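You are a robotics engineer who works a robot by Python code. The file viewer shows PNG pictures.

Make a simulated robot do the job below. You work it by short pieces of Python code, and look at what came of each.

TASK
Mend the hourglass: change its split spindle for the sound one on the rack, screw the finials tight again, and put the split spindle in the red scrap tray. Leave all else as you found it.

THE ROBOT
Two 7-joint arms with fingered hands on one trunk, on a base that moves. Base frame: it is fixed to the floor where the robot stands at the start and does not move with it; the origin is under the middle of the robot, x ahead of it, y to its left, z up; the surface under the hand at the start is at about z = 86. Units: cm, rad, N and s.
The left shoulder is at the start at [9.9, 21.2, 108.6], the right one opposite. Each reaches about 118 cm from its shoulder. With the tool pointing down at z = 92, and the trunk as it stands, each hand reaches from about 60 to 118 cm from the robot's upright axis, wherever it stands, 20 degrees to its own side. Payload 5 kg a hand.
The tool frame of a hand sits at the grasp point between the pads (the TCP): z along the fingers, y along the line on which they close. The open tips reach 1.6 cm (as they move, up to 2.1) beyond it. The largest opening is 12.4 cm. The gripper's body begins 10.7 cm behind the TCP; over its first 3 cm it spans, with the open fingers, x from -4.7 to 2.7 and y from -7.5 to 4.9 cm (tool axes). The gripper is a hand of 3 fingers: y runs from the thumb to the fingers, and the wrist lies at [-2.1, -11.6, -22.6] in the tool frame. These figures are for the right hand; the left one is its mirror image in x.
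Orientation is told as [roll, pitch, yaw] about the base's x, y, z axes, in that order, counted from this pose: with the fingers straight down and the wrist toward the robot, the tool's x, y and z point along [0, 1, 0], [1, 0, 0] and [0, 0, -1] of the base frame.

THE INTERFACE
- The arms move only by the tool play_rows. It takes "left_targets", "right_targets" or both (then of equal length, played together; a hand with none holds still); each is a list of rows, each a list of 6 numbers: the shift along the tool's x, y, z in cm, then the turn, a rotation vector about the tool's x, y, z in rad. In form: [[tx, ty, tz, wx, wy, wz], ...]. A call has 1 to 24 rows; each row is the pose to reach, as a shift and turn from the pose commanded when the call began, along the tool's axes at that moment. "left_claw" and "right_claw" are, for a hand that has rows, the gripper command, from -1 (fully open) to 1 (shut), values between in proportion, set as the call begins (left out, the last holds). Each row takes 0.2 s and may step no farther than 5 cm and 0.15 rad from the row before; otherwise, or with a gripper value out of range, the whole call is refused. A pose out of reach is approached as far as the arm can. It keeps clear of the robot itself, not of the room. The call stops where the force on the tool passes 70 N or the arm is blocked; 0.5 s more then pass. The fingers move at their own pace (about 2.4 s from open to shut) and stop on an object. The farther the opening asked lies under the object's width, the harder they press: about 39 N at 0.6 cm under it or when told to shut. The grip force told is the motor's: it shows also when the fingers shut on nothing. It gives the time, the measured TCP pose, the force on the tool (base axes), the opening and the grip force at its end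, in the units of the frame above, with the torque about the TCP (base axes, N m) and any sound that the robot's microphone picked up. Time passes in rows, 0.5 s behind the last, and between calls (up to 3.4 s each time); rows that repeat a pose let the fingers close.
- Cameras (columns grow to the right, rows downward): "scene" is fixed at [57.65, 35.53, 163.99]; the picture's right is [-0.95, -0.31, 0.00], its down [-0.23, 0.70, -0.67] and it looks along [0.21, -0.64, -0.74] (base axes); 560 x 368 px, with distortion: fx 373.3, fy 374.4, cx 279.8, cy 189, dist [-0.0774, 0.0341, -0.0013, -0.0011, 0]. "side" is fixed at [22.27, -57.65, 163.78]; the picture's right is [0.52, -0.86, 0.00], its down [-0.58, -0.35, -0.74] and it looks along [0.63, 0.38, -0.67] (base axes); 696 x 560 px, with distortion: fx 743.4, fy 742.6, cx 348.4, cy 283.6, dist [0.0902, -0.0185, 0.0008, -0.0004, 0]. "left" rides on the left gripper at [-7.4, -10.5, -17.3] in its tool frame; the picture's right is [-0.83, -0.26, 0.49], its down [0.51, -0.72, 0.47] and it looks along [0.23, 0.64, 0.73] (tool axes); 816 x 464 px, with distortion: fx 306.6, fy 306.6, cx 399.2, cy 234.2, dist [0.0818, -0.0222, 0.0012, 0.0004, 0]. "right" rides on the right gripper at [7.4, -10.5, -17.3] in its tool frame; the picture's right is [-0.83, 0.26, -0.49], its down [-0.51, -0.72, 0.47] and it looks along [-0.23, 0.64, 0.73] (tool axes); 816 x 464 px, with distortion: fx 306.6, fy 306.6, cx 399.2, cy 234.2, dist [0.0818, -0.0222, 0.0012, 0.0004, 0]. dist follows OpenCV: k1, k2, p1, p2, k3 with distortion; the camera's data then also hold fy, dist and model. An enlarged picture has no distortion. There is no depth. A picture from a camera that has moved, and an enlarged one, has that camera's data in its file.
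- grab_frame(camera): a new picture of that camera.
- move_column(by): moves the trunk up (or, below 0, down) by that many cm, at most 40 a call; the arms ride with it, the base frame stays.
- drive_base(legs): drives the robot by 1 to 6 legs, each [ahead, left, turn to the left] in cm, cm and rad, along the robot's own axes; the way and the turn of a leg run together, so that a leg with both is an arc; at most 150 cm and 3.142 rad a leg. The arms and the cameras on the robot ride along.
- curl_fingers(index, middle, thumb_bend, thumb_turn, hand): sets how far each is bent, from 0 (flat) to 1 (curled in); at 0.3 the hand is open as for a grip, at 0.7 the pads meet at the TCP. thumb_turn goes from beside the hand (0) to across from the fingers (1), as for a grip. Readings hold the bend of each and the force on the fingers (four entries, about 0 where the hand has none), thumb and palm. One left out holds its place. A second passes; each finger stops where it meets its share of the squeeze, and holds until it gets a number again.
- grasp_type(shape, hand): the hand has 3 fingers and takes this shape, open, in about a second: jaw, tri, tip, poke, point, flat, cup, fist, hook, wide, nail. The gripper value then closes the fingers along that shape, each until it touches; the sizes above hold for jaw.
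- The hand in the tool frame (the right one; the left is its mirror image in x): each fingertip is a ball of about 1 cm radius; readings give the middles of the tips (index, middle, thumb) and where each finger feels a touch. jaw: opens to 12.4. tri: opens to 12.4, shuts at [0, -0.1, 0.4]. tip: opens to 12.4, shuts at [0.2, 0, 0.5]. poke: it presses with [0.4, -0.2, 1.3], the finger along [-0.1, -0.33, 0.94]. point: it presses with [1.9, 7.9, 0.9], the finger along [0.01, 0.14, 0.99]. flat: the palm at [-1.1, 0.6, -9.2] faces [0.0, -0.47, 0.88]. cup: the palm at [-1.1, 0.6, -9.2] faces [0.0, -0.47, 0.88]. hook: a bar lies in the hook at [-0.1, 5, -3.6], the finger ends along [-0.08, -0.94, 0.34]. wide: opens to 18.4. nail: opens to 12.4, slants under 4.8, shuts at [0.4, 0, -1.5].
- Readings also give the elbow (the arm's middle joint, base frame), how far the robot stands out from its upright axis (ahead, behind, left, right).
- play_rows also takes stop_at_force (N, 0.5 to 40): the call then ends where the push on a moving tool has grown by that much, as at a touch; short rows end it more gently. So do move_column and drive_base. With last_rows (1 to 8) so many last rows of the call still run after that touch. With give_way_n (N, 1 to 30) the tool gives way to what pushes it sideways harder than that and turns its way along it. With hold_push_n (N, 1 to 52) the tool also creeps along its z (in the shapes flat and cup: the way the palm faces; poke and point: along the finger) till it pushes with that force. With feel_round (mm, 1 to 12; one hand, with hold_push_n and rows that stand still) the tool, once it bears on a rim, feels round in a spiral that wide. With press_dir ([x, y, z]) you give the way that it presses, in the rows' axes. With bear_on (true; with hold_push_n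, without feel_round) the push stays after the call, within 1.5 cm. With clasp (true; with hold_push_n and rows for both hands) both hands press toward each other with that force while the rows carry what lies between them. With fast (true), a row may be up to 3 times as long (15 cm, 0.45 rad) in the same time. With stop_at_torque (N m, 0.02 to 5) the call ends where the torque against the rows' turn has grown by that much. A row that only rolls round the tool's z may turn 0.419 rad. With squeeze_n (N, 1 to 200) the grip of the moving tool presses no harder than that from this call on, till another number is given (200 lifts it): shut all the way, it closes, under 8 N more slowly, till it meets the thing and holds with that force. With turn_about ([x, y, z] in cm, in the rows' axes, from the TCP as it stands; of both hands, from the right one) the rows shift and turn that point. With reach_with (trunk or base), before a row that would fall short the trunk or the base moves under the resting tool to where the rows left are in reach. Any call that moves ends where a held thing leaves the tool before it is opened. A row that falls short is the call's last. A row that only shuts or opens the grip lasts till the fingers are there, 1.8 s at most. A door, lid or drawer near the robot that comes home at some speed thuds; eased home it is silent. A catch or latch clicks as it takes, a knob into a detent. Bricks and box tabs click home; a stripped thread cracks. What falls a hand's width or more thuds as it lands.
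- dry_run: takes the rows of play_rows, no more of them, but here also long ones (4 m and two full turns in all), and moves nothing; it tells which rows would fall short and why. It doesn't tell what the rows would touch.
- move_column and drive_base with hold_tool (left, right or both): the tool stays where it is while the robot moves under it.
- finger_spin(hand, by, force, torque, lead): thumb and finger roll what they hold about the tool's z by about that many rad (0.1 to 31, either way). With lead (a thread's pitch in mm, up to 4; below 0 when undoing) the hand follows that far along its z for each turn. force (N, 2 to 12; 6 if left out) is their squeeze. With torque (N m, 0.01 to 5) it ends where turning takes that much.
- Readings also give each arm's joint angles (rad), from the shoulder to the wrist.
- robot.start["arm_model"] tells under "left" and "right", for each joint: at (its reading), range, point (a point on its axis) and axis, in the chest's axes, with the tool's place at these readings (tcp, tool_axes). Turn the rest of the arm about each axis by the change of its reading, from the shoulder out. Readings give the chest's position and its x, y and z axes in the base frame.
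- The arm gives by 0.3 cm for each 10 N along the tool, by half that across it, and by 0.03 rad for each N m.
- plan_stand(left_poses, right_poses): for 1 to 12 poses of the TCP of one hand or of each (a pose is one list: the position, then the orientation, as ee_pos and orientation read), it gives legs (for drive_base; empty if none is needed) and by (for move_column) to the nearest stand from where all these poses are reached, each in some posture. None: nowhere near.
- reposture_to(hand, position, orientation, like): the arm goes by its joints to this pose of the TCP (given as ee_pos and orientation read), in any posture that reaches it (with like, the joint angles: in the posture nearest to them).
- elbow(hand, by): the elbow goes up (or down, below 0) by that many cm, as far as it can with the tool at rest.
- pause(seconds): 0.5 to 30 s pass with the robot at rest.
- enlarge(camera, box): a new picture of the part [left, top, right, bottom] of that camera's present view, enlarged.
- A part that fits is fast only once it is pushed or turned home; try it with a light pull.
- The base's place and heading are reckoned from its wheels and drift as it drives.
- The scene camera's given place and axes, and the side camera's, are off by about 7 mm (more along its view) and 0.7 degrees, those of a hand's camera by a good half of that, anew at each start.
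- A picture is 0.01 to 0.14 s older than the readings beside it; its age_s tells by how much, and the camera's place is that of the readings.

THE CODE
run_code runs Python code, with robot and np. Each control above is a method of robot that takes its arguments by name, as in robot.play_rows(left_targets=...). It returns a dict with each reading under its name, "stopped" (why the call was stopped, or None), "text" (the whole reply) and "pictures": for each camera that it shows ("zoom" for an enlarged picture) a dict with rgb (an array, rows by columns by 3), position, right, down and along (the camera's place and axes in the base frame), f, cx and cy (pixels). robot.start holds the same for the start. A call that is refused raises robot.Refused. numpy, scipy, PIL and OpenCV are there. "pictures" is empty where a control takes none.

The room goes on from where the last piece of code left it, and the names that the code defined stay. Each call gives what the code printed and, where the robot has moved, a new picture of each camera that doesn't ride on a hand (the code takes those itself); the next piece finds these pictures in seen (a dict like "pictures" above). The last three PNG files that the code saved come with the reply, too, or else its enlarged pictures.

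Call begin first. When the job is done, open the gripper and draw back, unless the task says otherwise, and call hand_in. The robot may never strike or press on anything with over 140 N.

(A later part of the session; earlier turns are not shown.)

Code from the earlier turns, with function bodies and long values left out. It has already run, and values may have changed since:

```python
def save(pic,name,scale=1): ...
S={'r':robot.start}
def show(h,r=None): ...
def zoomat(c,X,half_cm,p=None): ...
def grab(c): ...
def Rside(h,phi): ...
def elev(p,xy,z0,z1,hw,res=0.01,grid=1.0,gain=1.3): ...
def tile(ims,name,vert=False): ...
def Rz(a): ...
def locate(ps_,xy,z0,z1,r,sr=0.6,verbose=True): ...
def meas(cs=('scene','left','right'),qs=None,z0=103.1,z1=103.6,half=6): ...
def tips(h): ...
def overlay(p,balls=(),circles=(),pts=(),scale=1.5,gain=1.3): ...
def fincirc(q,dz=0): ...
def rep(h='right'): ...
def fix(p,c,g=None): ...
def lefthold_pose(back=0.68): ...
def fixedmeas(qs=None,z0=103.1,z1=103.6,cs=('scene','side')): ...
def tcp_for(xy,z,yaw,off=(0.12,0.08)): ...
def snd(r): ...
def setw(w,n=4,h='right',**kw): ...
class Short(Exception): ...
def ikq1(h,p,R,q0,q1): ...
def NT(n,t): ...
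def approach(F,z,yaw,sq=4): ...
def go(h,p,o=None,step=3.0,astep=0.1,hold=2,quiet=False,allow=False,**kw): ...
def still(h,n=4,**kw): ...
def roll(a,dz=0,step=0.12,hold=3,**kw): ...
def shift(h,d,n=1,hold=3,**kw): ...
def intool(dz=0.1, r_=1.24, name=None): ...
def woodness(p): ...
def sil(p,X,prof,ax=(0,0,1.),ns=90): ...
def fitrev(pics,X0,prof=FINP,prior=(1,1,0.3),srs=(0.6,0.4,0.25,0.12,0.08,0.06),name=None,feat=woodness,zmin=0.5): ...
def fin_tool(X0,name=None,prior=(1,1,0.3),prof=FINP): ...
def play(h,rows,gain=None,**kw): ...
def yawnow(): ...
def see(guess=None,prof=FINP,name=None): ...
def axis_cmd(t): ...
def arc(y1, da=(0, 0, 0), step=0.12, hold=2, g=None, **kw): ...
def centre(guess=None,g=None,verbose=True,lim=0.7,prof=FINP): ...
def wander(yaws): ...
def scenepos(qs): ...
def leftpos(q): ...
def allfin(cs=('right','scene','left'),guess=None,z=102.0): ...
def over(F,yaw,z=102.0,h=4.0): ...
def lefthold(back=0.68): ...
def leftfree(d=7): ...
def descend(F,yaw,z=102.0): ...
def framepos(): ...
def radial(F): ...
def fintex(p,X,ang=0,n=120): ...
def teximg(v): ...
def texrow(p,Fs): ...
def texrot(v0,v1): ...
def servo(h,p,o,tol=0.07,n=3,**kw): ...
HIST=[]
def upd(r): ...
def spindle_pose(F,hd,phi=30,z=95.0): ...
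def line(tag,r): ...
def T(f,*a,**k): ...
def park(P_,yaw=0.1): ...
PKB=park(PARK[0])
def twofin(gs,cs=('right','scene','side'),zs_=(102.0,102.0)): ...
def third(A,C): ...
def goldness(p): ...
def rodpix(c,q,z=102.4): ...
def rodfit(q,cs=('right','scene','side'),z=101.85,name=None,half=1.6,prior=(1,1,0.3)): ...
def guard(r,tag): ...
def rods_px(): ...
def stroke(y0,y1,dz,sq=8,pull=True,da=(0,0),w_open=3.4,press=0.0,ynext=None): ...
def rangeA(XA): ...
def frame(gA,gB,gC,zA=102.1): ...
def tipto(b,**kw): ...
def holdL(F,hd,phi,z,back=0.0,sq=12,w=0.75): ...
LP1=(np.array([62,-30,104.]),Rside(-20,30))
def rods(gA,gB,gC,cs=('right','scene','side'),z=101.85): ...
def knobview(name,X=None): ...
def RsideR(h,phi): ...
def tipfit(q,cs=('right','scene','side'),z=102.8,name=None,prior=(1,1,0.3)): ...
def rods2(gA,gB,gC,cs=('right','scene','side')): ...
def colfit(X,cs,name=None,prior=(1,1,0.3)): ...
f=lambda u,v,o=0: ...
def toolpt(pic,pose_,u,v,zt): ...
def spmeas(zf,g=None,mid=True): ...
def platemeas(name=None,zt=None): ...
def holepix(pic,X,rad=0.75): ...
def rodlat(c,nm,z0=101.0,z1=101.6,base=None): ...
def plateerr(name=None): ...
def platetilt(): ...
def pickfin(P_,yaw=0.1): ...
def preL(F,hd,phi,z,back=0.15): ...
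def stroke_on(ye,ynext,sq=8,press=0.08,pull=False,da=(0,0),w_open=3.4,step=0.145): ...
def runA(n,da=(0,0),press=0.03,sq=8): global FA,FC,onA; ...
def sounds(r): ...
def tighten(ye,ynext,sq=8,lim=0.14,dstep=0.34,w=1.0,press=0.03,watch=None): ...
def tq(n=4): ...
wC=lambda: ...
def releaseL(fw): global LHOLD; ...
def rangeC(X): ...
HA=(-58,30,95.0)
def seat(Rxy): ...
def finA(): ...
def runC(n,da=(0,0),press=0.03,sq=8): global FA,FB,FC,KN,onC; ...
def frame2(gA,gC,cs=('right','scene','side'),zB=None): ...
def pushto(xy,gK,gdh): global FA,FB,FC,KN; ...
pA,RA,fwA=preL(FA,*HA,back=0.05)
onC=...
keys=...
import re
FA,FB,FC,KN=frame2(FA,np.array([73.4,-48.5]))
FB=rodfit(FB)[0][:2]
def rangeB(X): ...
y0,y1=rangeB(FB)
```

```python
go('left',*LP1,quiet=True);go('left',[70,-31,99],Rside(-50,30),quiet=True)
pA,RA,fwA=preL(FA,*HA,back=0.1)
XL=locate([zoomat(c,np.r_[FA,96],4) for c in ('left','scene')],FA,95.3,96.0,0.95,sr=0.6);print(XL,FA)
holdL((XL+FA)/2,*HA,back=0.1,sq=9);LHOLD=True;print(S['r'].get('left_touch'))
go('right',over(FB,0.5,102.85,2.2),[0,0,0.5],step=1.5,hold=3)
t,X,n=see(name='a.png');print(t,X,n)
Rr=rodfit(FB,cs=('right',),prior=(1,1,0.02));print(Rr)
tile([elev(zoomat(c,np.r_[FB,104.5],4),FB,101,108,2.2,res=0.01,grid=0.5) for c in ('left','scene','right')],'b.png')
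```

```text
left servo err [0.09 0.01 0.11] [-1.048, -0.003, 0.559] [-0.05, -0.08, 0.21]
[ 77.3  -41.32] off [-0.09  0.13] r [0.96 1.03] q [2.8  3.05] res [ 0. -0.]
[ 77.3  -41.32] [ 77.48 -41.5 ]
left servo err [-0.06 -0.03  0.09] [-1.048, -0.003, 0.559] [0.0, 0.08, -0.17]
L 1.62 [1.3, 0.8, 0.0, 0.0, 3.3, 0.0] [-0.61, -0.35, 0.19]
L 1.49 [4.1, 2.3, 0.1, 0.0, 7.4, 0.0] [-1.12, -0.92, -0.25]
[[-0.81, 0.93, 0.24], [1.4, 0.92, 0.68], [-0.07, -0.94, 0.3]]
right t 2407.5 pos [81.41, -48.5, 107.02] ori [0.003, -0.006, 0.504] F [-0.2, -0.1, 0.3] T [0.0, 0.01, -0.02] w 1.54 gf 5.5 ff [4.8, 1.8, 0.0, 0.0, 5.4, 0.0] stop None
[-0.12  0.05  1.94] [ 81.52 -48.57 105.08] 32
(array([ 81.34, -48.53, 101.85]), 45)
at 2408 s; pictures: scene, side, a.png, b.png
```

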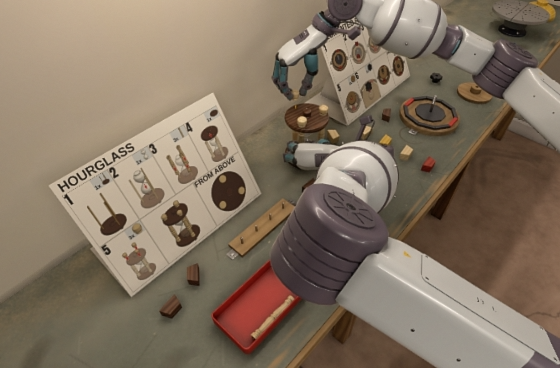

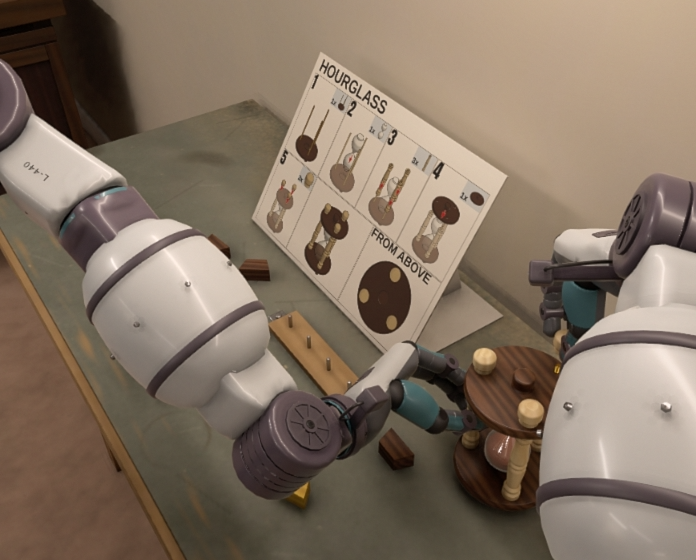

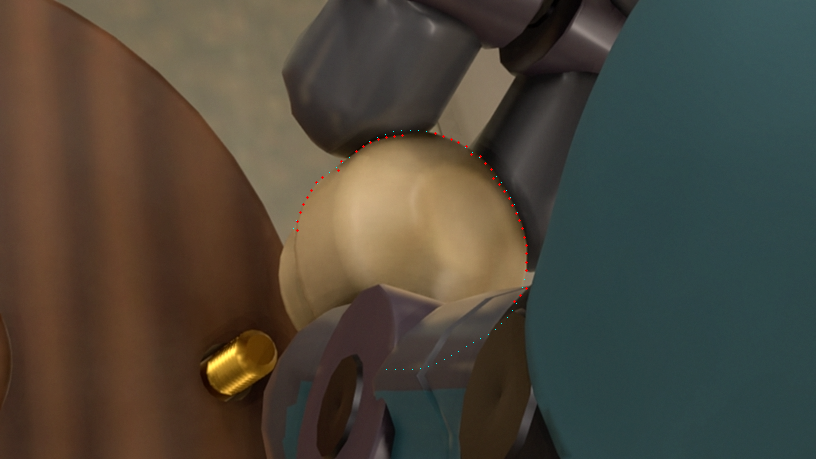

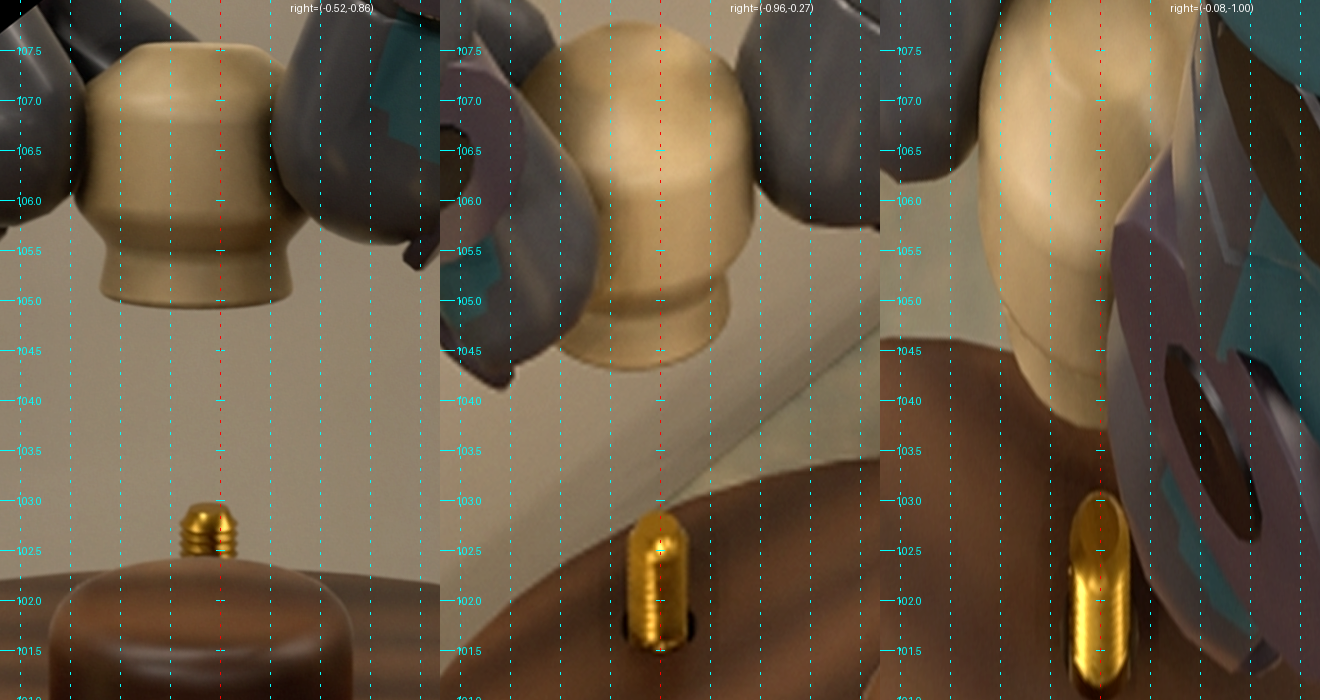

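```python
X=seat(Rr[0][:2]+[-0.05,0])
tile([elev(zoomat(c,np.r_[FB,103.5],3),FB,101,106,2.0,res=0.01,grid=0.5) for c in ('left','scene')],'b.png')
def rangeB(X):
    d=KN-np.array(X[:2]);kd=np.arctan2(d[1],d[0])%(2*np.pi);return kd-2.42,min(kd-1.08,1.38)
y0,y1=rangeB(FB);onB=0
if X[2]<102.5:
    r=arc(y0,(0,0,-0.01),step=0.1,hold=3);line('turn',r);onB=0.5-y0
    setw(3.4,3);arc(y1,(0,0,0.08),step=0.145)
    a_,X,res,tz=stroke_on(y0,y1,pull=True);onB+=a_
    print(see(name='a.png'))
```

```text
[-0.04  0.05  1.97] [ 81.1  -48.51 103.44] 37
[0.04 0.07 1.97] [ 81.43 -48.66 103.43] 34
dn e [ 0.06 -0.09  0.09] z 105.25 yaw 0.504 mF [0.11, 0.1, -0.02] Tz -0.01 w 1.56 ff [4.3, 1.2, 5.5] | L [0.34, 0.01, 0.18] 1.61 
dn e [ 0.12 -0.01  0.04] z 105.05 yaw 0.504 mF [-0.25, -0.23, 0.09] Tz 0.02 w 1.56 ff [4.3, 1.2, 5.4] | L [0.26, -0.11, 0.3] 1.61 
dn e [ 0.11 -0.16  0.01] z 104.87 yaw 0.504 mF [-0.64, 0.08, 0.24] Tz 0.02 w 1.56 ff [4.3, 1.1, 5.4] | L [-0.01, -0.02, -0.19] 1.61 
dn e [0.04 0.03 0.12] z 104.83 yaw 0.504 mF [0.27, -0.02, 1.4] Tz 0.02 w 1.6 ff [4.3, 1.4, 5.9] | L [0.16, 0.05, -0.23] 1.61 
[-0.27  0.06  1.96] [ 81.26 -48.67 102.87] 38
at 2414 s; pictures: scene, side, b.png
```

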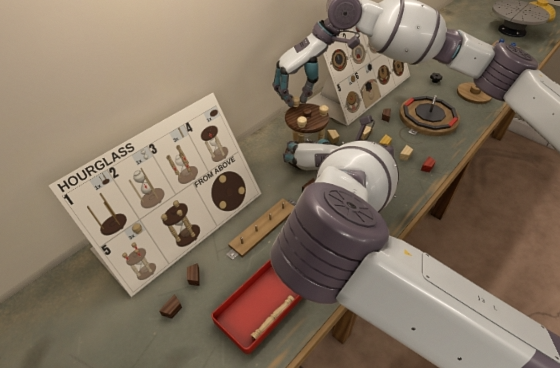

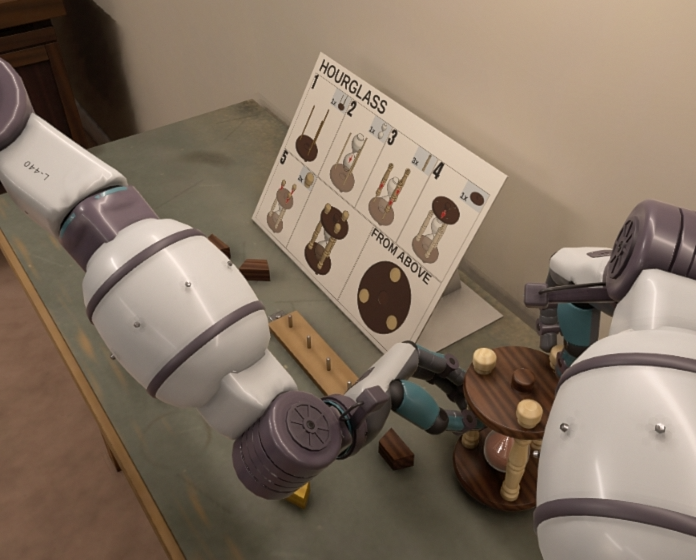

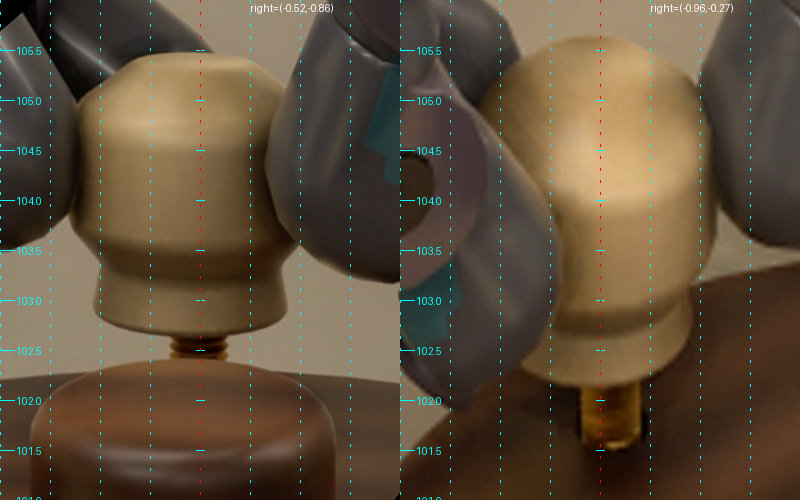

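```python
def latB(zf):
    ps=[zoomat(c,np.r_[FB,103.3],2.5) for c in ('left','scene')]
    return ps
r=shift('right',[-0.15,-0.02,0.1],hold=3);line('side',r)
for k in range(8):
    r=shift('right',[0,0,-0.12],hold=3);line('dn',r)
    if r['right_mean force'][2]>1.3: break
t,X,n=see();print(t,X,n)
tile([elev(zoomat(c,np.r_[FB,103.5],3),FB,101,106,2.0,res=0.01,grid=0.5) for c in ('left','scene')],'b.png')
```

```text
side e [ 0.19 -0.11 -0.08] z 104.73 yaw 0.504 mF [-0.21, -0.27, 0.06] Tz -0.02 w 1.6 ff [4.2, 1.6, 5.9] | L [0.09, 0.67, 0.14] 1.6 
dn e [ 0.19 -0.11  0.05] z 104.74 yaw 0.504 mF [0.0, -0.15, 0.13] Tz 0.02 w 1.6 ff [4.1, 1.7, 5.8] | L [0.39, 0.49, -0.13] 1.6 
dn e [ 0.08 -0.07  0.01] z 104.58 yaw 0.504 mF [-0.3, -0.22, -0.22] Tz 0.01 w 1.6 ff [4.1, 1.7, 5.8] | L [0.07, 0.76, 0.38] 1.6 
dn e [ 0.07 -0.11 -0.07] z 104.38 yaw 0.504 mF [-0.17, 0.03, 0.04] Tz -0.01 w 1.67 ff [4.1, 1.7, 5.5] | L [0.61, 0.93, 0.14] 1.6 
dn e [ 0.1  -0.04 -0.03] z 104.3 yaw 0.504 mF [-0.44, 0.24, -0.53] Tz 0.06 w 1.48 ff [4.0, 1.7, 5.3] | L [0.53, -0.18, -0.01] 1.59 
dn e [ 0.09 -0.03  0.06] z 104.27 yaw 0.504 mF [-0.34, 0.26, 0.99] Tz -0.01 w 1.43 ff [4.1, 1.8, 5.5] | L [0.5, -0.07, -0.05] 1.59 
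dn e [0.05 0.04 0.17] z 104.26 yaw 0.504 mF [0.23, -0.91, 3.76] Tz -0.02 w 1.58 ff [5.3, 3.1, 8.2] | L [0.07, 0.24, -0.47] 1.59 
[-0.19  0.13  1.91] [ 81.14 -48.58 102.35] 36
at 2421 s; pictures: scene, side, b.png
```

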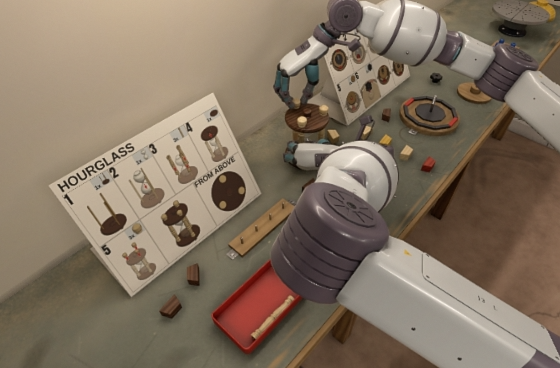

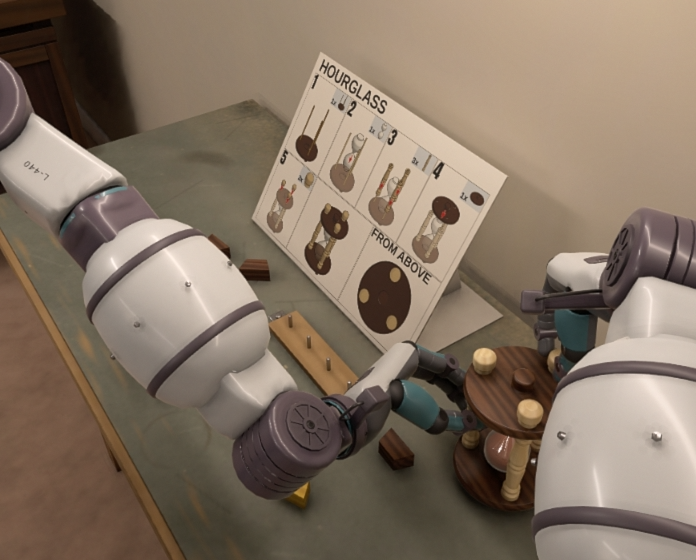

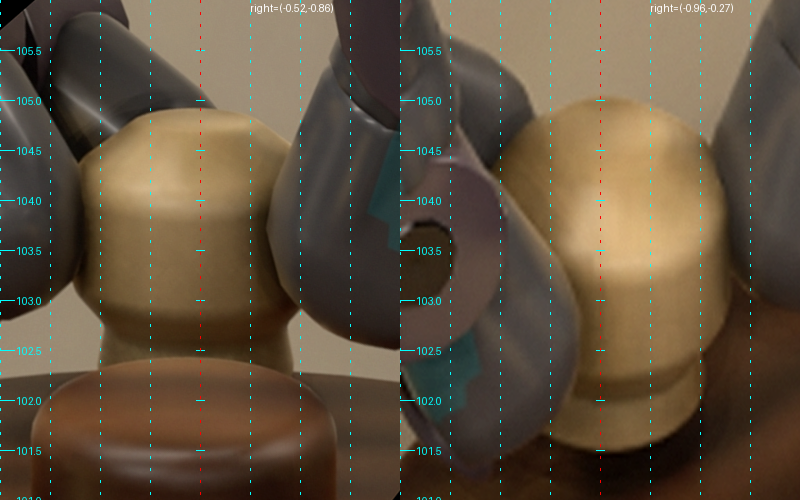

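```python
r=arc(y0,(0,0,0.05),step=0.1,hold=3);line('turn',r);onB=0.5-y0
setw(3.4,3);arc(y1,(0,0,0.08),step=0.145)
a_,X,res,tz=stroke_on(y0,y1,pull=True);onB+=a_
def runB(n,da=(0,0),press=0.0,sq=8):
    global onB,FA,FC,FB,KN
    for k in range(n):
        t,X,m=see();FB=X[:2];d=FB-FA;FC=(FA+FB)/2+np.array([d[1],-d[0]])*np.sqrt(3)/2;KN=(FA+FB+FC)/3;y0,y1=rangeB(X)
        a_,X,res,tz=stroke_on(y0,y1,press=press,da=da,sq=sq);onB+=a_
        A_=finA();lt=S['r'].get('left_touch');print('  on',round(onB,1),'A',A_,'K',KN,'hd %.0f'%np.degrees(np.arctan2(*(FA-FC)[::-1])),[q and q[2] for q in lt] if lt else None,S['r']['left_finger forces']);mv=np.linalg.norm(A_[:2]-FA);FA=A_[:2]
        if abs(tz)>0.085 or mv>0.6: print('torque/move');break
        if lt and lt[2] and lt[2][2]<-0.05: print('left creeping');break
if res=='held': runB(5)
save(grab('left'),'c.png')
```

```text
turn e [ 0.06 -0.07  0.12] z 104.26 yaw 0.173 mF [-0.91, 1.28, 2.81] Tz -0.01 w 1.57 ff [7.3, 3.2, 8.2] | L [1.43, -1.06, 0.28] 1.59 
Traceback (most recent call last):
  File "code172", line 3, in <module>
    a_,X,res,tz=stroke_on(y0,y1,pull=True);onB+=a_
                ~~~~~~~~~^^^^^^^^^^^^^^^^^
  File "code142", line 5, in stroke_on
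    t,X=centre(verbose=False);ys=yawnow()
        ~~~~~~^^^^^^^^^^^^^^^
  File "code50", line 24, in centre
    if n<30 or np.abs(t-g).max()>lim: raise Short('bad sight %s %d'%(t,n))
                                      ^^^^^^^^^^^^^^^^^^^^^^^^^^^^^^^^^^^^
Short: bad sight [-0.    0.2   1.88] 0
at 2427 s; pictures: scene, side, 3676_zoom.png
```

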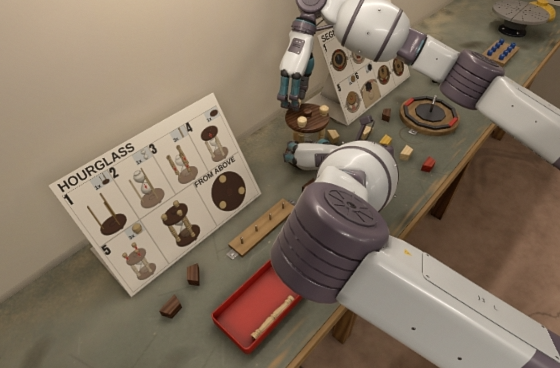

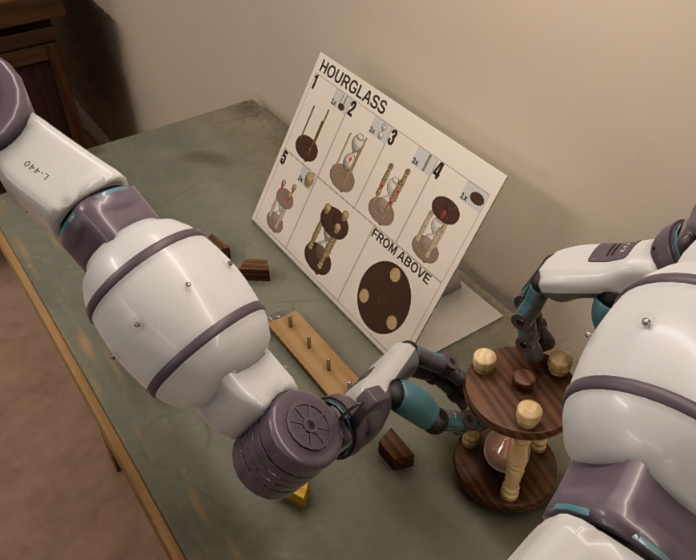

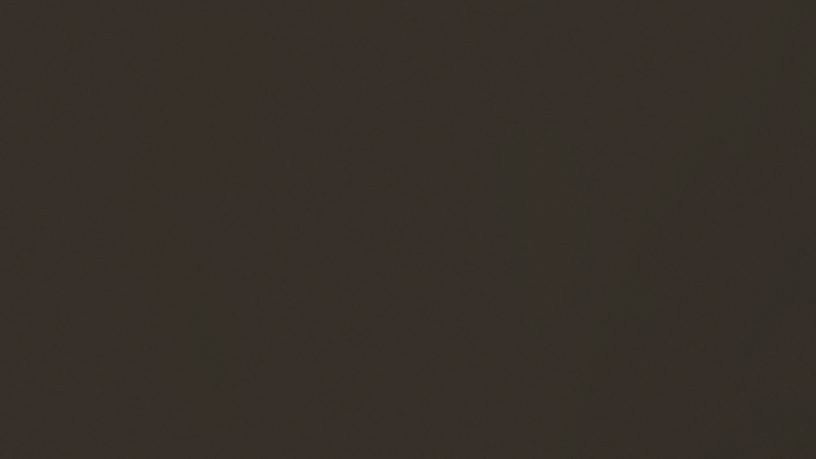

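```python
show('right');print(S['r']['right_joint angles'])
for y in (1.25,1.15,1.05):
    arc(y);t,X,n=see(name='a.png');print(y,t,X,n)
    if n>=45: break
YB1=y;save(grab('right'),'c.png')
```

```text
right t 2426.5 pos [81.15, -48.72, 104.33] ori [0.004, -0.007, 1.382] F [0.2, 0.0, 0.0] T [0.0, 0.01, 0.0] w 3.39 gf 0.0 ff [0.0, 0.0, 0.0, 0.1, 0.1, 0.0] stop None
[2.204, 0.485, -1.206, 0.75, 1.963, -1.721, -1.299]
1.25 [-0.07  0.06  2.01] [ 81.05 -48.58 102.32] 55
at 2427 s; pictures: scene, side, a.png, c.png
```

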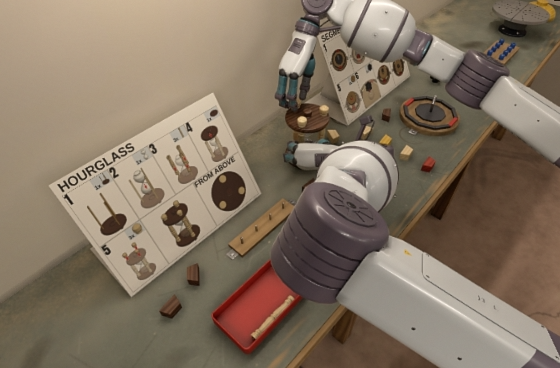

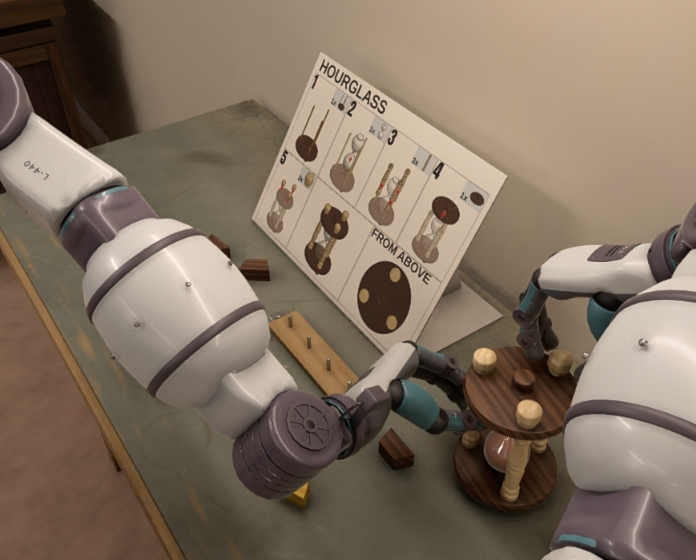

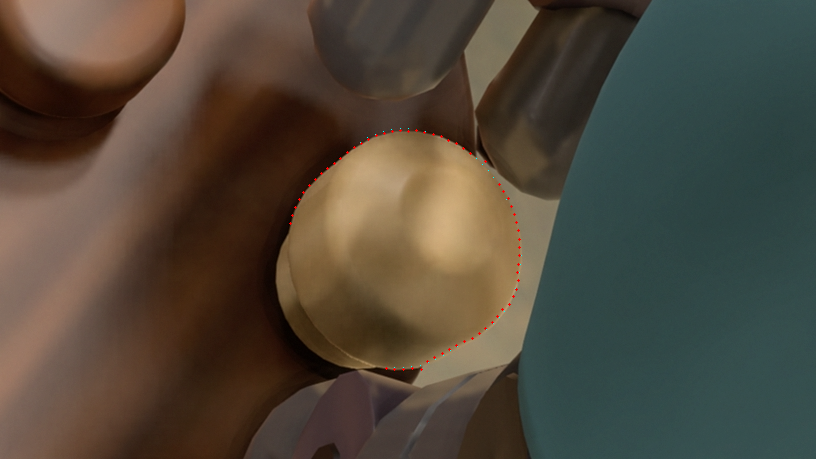

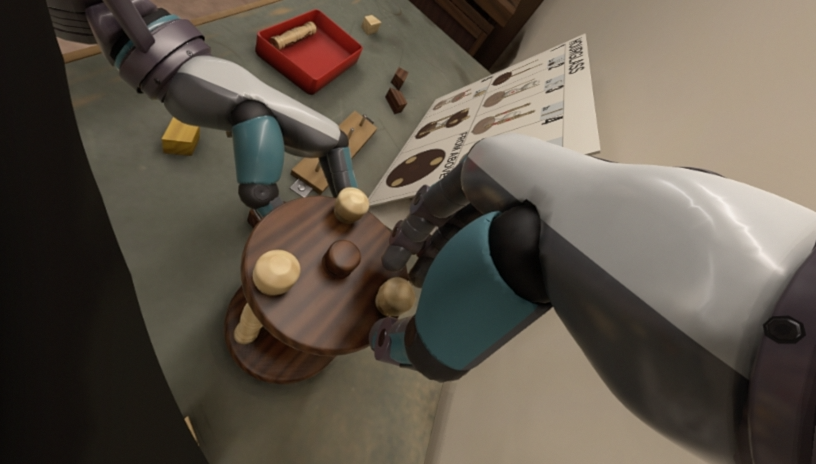

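```python
def rangeB(X):
    d=KN-np.array(X[:2]);kd=np.arctan2(d[1],d[0])%(2*np.pi);return kd-2.42,min(kd-1.08,1.22)
y0,y1=rangeB(FB)
a_,X,res,tz=stroke_on(y0,y1,pull=True);onB+=a_
def runB(n,da=(0,0),press=0.0,sq=8):
    global onB,FA,FC,FB,KN
    for k in range(n):
        t,X,m=see();FB=X[:2];d=FB-FA;FC=(FA+FB)/2+np.array([d[1],-d[0]])*np.sqrt(3)/2;KN=(FA+FB+FC)/3;y0,y1=rangeB(X)
        a_,X,res,tz=stroke_on(y0,y1,press=press,da=da,sq=sq);onB+=a_
        A_=finA();lt=S['r'].get('left_touch');print('  on',round(onB,1),'A',A_,'K',KN,'hd %.0f'%np.degrees(np.arctan2(*(FA-FC)[::-1])),[q and q[2] for q in lt] if lt else None,S['r']['left_finger forces']);mv=np.linalg.norm(A_[:2]-FA);FA=A_[:2]
        if abs(tz)>0.085 or mv>0.6: print('torque/move');break
        if lt and lt[2] and lt[2][2]<-0.05: print('left creeping');break
if res=='held': runB(6)
save(grab('left'),'c.png')
```

```text
X [ 81.04 -48.58 102.32] F0 [0.31, 0.92, 0.02] F1 [-0.86, 1.16, 0.89] tz 0.04 L 1.46 [1.27, -0.53, -0.15] pull -1.7 held
X [ 81.08 -48.55 102.26] F0 [0.1, 0.45, 0.02] F1 [0.72, -1.2, 0.59] tz 0.05 L 1.49 [0.36, 0.82, 0.13] 
  on 2.5 A [ 77.55 -41.32 101.98] K [ 77.24 -46.06] hd 57 [0.33, 0.72, 0.3] [5.1, 2.5, 0.0, 0.0, 6.5, 0.2]
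X [ 80.85 -48.56 102.16] F0 [0.28, 1.13, 0.22] F1 [-0.87, 1.49, 0.17] tz 0.01 L 1.43 [0.78, -1.61, -0.1] 
  on 3.6 A [ 77.58 -41.31 101.97] K [ 77.11 -45.89] hd 55 [0.21, 0.85, 0.35] [5.0, 2.1, 0.0, 0.1, 6.1, 0.1]
X [ 80.82 -48.67 102.26] F0 [0.32, 1.09, 0.13] F1 [-0.5, 2.47, -0.45] tz 0.04 L 1.57 [1.39, -2.29, 0.59] 
  on 4.7 A [ 77.6  -41.44 102.05] K [ 77.08 -45.92] hd 54 [0.19, 0.83, 0.25] [5.2, 2.0, 0.0, 0.1, 5.7, 0.0]
X [ 80.68 -48.72 102.28] F0 [-0.07, 0.74, 0.08] F1 [-0.43, -0.07, -2.48] tz -0.04 L 1.51 [0.0, 0.22, -1.79] 
  on 5.9 A [ 77.6  -41.43 102.02] K [ 77.04 -45.97] hd 53 [0.23, 0.69, 0.3] [5.7, 2.3, 0.0, 0.0, 6.8, 0.1]
X [ 80.61 -48.88 102.23] F0 [0.54, 1.25, -0.15] F1 [-0.57, 0.68, -0.11] tz 0.03 L 1.28 [0.49, -0.7, -1.07] 
  on 7.0 A [ 77.58 -41.32 102.01] K [ 76.97 -46.02] hd 52 [0.16, 0.92, 0.29] [5.0, 3.8, 0.0, 0.1, 7.2, 0.0]
X [ 80.48 -48.74 102.05] F0 [-0.16, -0.38, 0.05] F1 [0.13, 0.14, 0.58] tz 0.03 L 1.32 [0.16, -0.47, -1.51] 
  on 8.2 A [ 77.59 -41.37 101.99] K [ 76.89 -45.87] hd 51 [0.18, 0.79, 0.29] [4.9, 3.2, 0.0, 0.0, 6.8, 0.0]
at 2495 s; pictures: scene, side, c.png
```

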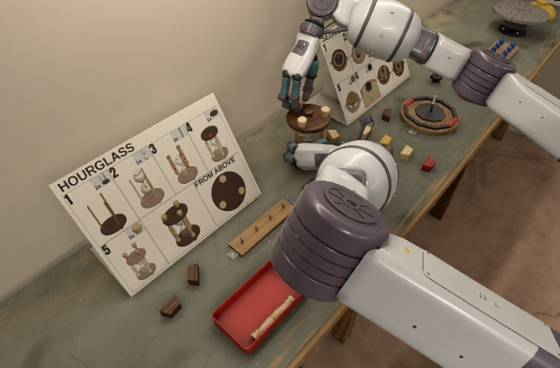

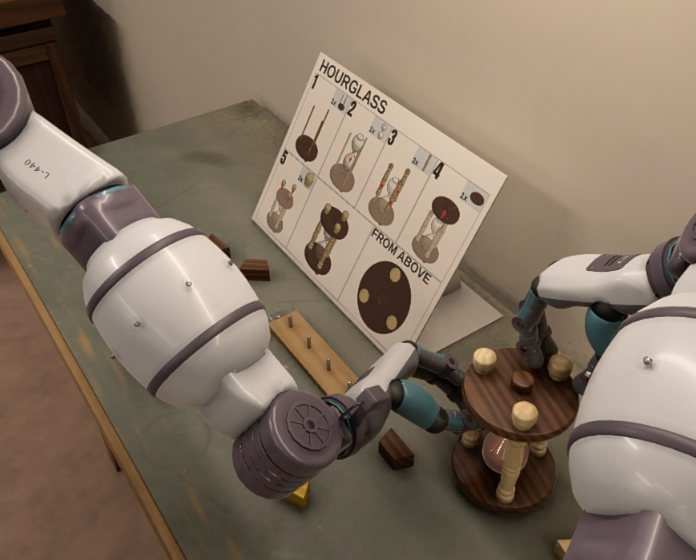

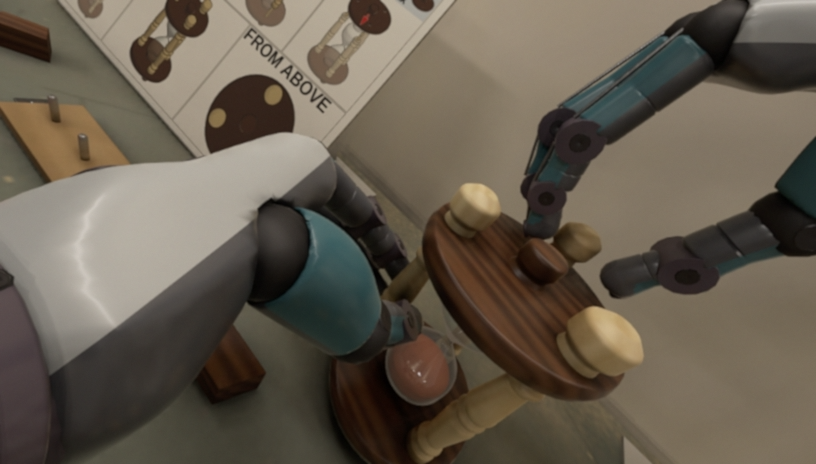

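```python
runB(7,da=(0.2,0.1))
save(grab('left'),'c.png')
```

```text
X [ 80.6  -48.7  102.03] F0 [0.23, 0.61, 0.32] F1 [-1.58, 0.47, 0.03] tz 0.02 L 1.47 [1.08, -0.78, -0.88] 
  on 9.4 A [ 77.63 -41.4  102.  ] K [ 76.98 -45.9 ] hd 52 [0.26, 0.86, 0.28] [5.7, 2.2, 0.0, 0.0, 6.5, 0.0]
X [ 80.7  -48.8  102.09] F0 [-0.01, 0.69, -0.09] F1 [-0.28, 0.18, 0.11] tz -0.02 L 1.12 [0.83, 0.48, -0.76] 
  on 10.5 A [ 77.53 -41.46 101.99] K [ 77.03 -45.99] hd 53 [0.33, 0.73, 0.28] [4.8, 2.4, 0.1, 0.0, 7.4, 0.0]
X [ 81.13 -48.57 102.07] F0 [0.49, 0.75, 0.08] F1 [-0.5, -0.83, -1.0] tz 0.01 L 1.32 [1.09, 0.48, -2.59] 
  on 11.6 A [ 77.54 -41.49 101.96] K [ 77.28 -46.05] hd 57 [0.29, 0.69, 0.26] [5.5, 2.7, 0.0, 0.0, 6.7, 0.0]
X [ 81.26 -48.52 102.09] F0 [-0.37, 1.47, 0.04] F1 [-0.66, -0.07, 1.37] tz 0.01 L 1.14 [0.87, -0.11, -1.78] 
  on 12.6 A [ 77.49 -41.37 102.01] K [ 77.37 -46.07] hd 58 [0.14, 0.71, 0.28] [5.1, 3.0, 0.0, 0.0, 7.9, 0.0]
X [ 81.48 -48.34 102.12] F0 [0.15, 0.31, 0.11] F1 [-0.65, -0.45, -0.07] tz 0.03 L 1.11 [0.19, 0.64, -2.51] 
  on 13.7 A [ 77.44 -41.26 101.94] K [ 77.47 -46.  ] hd 60 [0.11, 0.68, 0.19] [2.9, 2.8, 0.0, 0.0, 5.3, 0.0]
X [ 81.73 -47.96 102.13] F0 [0.14, 1.1, 0.0] F1 [-0.71, -0.09, 0.48] tz 0.06 L 1.17 [0.04, 0.3, -1.7] 
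  on 14.6 A [ 77.4  -41.25 101.92] K [ 77.65 -45.85] hd 63 [0.13, 0.58, 0.18] [3.1, 3.4, 0.0, 0.0, 5.7, 0.0]
X [ 81.73 -47.8  102.13] F0 [0.01, 0.77, -0.06] F1 [-0.41, -0.33, -0.34] tz 0.05 L 1.25 [0.86, -0.63, -0.82] 
  on 15.6 A [ 77.39 -41.2  101.94] K [ 77.68 -45.77] hd 63 [0.04, 0.68, 0.16] [2.9, 2.8, 0.0, 0.1, 5.3, 0.0]
at 2561 s; pictures: scene, side, c.png
```

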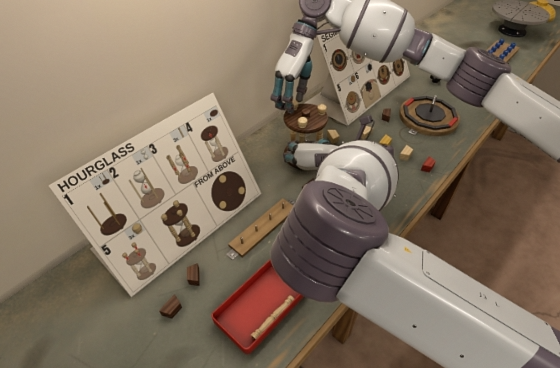

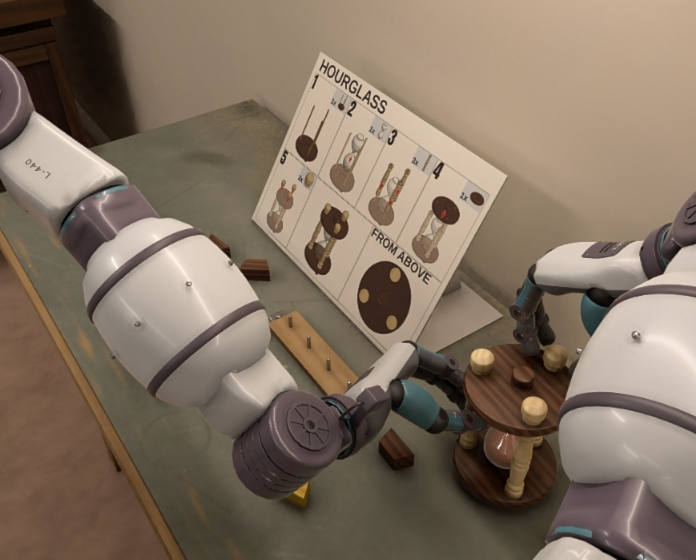

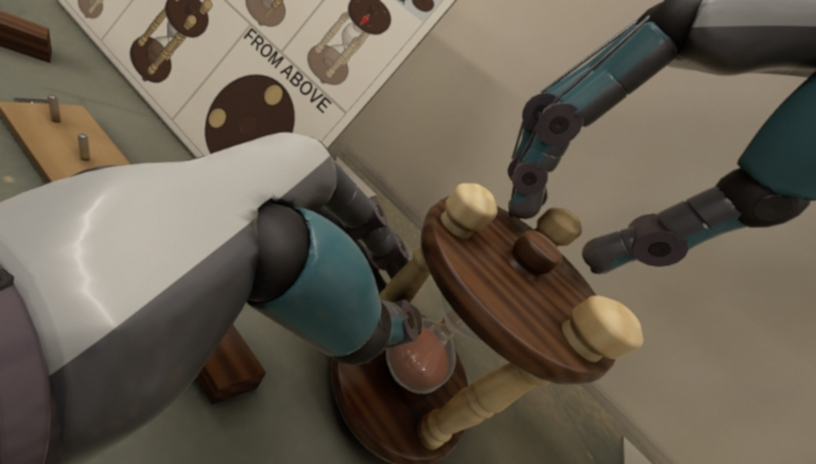

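```python
runB(8,da=(0.07,0.0))
save(grab('left'),'c.png')
```

```text
X [ 81.77 -47.77 102.09] F0 [-0.45, 0.31, 0.06] F1 [-0.82, 0.67, -0.13] tz 0.02 L 1.29 [1.22, -0.22, -0.61] 
  on 16.6 A [ 77.41 -41.14 101.92] K [ 77.69 -45.75] hd 64 [0.08, 0.66, 0.27] [4.3, 5.0, 0.1, 0.0, 7.6, 0.0]
X [ 81.8  -47.71 102.  ] F0 [-0.22, 0.57, 0.16] F1 [-0.34, 0.74, -0.2] tz 0.04 L 1.18 [0.75, -0.36, -0.98] 
  on 17.5 A [ 77.39 -41.13 101.92] K [ 77.72 -45.69] hd 64 [0.1, 0.64, 0.22] [3.5, 5.6, 0.1, 0.0, 7.6, 0.0]
X [ 81.84 -47.69 101.98] F0 [0.13, 0.66, 0.03] F1 [-1.75, 0.92, 0.42] tz 0.02 L 1.18 [1.27, -0.92, -0.03] 
  on 18.5 A [ 77.39 -41.13 101.93] K [ 77.72 -45.69] hd 64 [0.14, 0.56, 0.2] [3.3, 5.5, 0.1, 0.0, 8.0, 0.1]
X [ 81.79 -47.74 102.03] F0 [0.2, 0.95, 0.04] F1 [-0.47, 0.96, -0.07] tz 0.01 L 1.17 [0.98, -0.74, 0.61] 
  on 19.4 A [ 77.43 -41.08 101.92] K [ 77.68 -45.7 ] hd 64 [0.11, 0.65, 0.18] [2.9, 5.9, 0.0, 0.0, 7.8, 0.1]
X [ 81.74 -47.68 101.95] F0 [0.05, 0.89, -0.15] F1 [-1.82, 2.14, 0.25] tz 0.03 L 1.15 [1.69, -2.19, 0.17] 
  on 20.4 A [ 77.35 -41.04 101.94] K [ 77.69 -45.62] hd 63 [0.01, 0.69, 0.22] [3.7, 5.5, 0.0, 0.0, 8.3, 0.1]
X [ 81.77 -47.77 102.02] F0 [0.57, 1.72, 0.13] F1 [-1.04, 0.76, 0.0] tz 0.02 L 1.22 [1.21, -0.04, -0.75] 
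  on 21.4 A [ 77.4  -41.03 101.97] K [ 77.61 -45.68] hd 63 [0.12, 0.54, 0.21] [2.7, 6.0, 0.1, 0.1, 8.0, 0.0]
X [ 81.69 -47.76 102.05] F0 [0.44, 0.58, 0.1] F1 [-1.09, 0.66, -0.16] tz -0.01 L 1.29 [1.34, -0.89, -1.51] 
  on 22.3 A [ 77.39 -41.06 101.98] K [ 77.6  -45.63] hd 62 [0.05, 0.63, 0.23] [2.6, 6.9, 0.1, 0.0, 8.3, 0.0]
X [ 81.63 -47.69 102.  ] F0 [-0.24, 0.69, 0.06] F1 [-0.72, 0.49, 0.13] tz 0.00 L 1.29 [1.01, -0.69, -1.71] 
  on 23.3 A [ 77.38 -41.   101.95] K [ 77.59 -45.6 ] hd 63 [-0.02, 0.58, 0.21] [2.6, 6.3, 0.0, 0.0, 7.8, 0.0]
at 2631 s; pictures: scene, side, c.png
```

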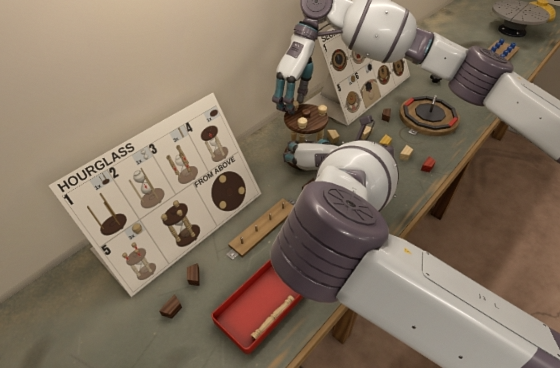

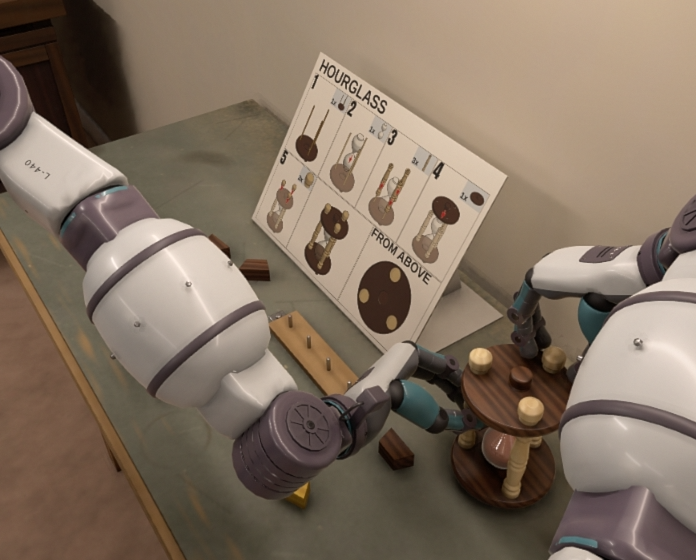

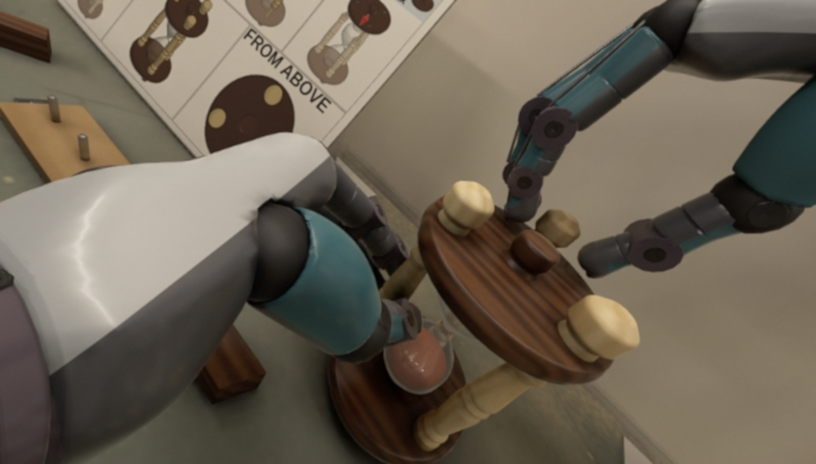

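```python
LHOLD=False;setw(2.6,6,'left')
A_=finA();FA=A_[:2];print(A_)
holdL(FA,*HA,back=0.15,sq=10);LHOLD=True;print(S['r'].get('left_touch'))
for k in range(6):
    t,X,m=see();FB=X[:2];y0,y1=rangeB(X)
    a_,T_=tighten(y0,y1,sq=8 if k<2 else 10,lim=0.135,dstep=0.5 if k<2 else 0.25,w=0.9,press=0.0);onB+=a_;print('on',onB)
    if max(T_)>0.095: break
print(finA(),see())
```

```text
[ 77.38 -41.01 101.94]
left servo err [ 0.09 -0.01  0.09] [-1.046, -0.003, 0.557] [-0.05, 0.14, 0.08]
L 0.99 [3.4, 2.1, 0.1, 0.0, 5.0, 0.0] [0.17, -0.27, 0.26]
L 1.08 [6.8, 4.2, 0.0, 0.0, 10.5, 0.0] [0.73, -0.68, 0.6]
[[-0.76, 0.81, 0.16], [1.49, 0.89, 0.62], [0.15, -0.99, 0.36]]
X [ 81.54 -47.77 101.82] grip 4.2 2.8 5.0 [0.45, 1.11, 0.04] t0 -0.03
  y 0.89 (0.888) T 0.010 [-0.7, 1.72, 0.44] [4.6, 2.8, 5.3] L [1.13, -1.66, 0.26] 0.01 1.09  
  y 0.55 (0.548) T 0.045 [-1.16, 1.19, 0.02] [5.1, 1.7, 6.0] L [1.09, -1.19, 0.17] -0.02 1.07  
  y 0.22 (0.221) T 0.022 [-1.2, 0.49, -0.7] [4.7, 1.8, 5.8] L [1.19, -0.92, 0.38] 0.01 1.1  
on 24.318494771071915
X [ 81.61 -47.7  101.88] grip 6.5 1.7 6.9 [-0.65, 1.17, 0.15] t0 -0.03
  y 0.73 (0.727) T 0.025 [-1.12, 1.58, -3.34] [7.3, 1.5, 6.4] L [1.71, -1.68, 1.02] 0.05 1.02  
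  y 0.24 (0.239) T 0.022 [-0.59, 0.76, -2.33] [7.9, 1.3, 7.2] L [0.97, -0.87, 0.83] -0.01 1.02  
on 25.299436272068096
X [ 81.57 -47.63 101.96] grip 2.5 2.2 4.0 [0.11, 0.34, 0.23] t0 0.04
  y 0.98 (0.976) T 0.015 [-0.45, 0.0, -0.36] [2.7, 2.5, 4.7] L [0.41, -0.69, 0.26] 0.0 1.04  
  y 0.74 (0.734) T 0.022 [-0.43, -0.15, 0.31] [2.8, 2.3, 5.0] L [0.71, 0.29, 0.36] 0.04 1.04  
  y 0.49 (0.493) T 0.065 [-0.62, -0.39, -0.76] [5.2, 4.2, 7.6] L [1.45, 0.1, 0.05] 0.03 1.08  
  y 0.25 (0.254) T 0.068 [-0.74, -0.77, 0.31] [5.7, 4.5, 8.2] L [1.53, -0.06, 0.14] 0.06 1.08  
on 26.269011227150628
X [ 81.7  -47.56 101.87] grip 5.2 3.2 7.0 [0.28, 0.83, 0.23] t0 -0.01
  y 0.98 (0.985) T 0.080 [-0.76, -0.8, 0.06] [5.3, 4.1, 8.3] L [0.83, 0.41, 0.07] -0.01 1.09  
  y 0.75 (0.747) T 0.083 [-1.0, -0.15, 0.38] [7.4, 3.5, 9.3] L [1.55, -0.13, 0.22] 0.03 1.13  
  y 0.51 (0.517) T 0.105 [-1.69, 0.6, 0.01] [7.9, 2.8, 9.3] L [2.24, -0.66, -0.25] 0.01 1.2  
  y 0.27 (0.279) T 0.138 [-2.35, 0.93, -0.29] [8.4, 2.5, 9.9] L [2.76, -0.54, 0.18] -0.01 1.21  
on 27.21445084190153
[ 77.28 -40.76 101.95] (array([0.2 , 0.18, 2.03]), array([ 81.52, -47.45, 101.97]), 56)
at 2702 s; pictures: scene, side, 4072_zoom.png, 4074_zoom.png, 4076_zoom.png
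```

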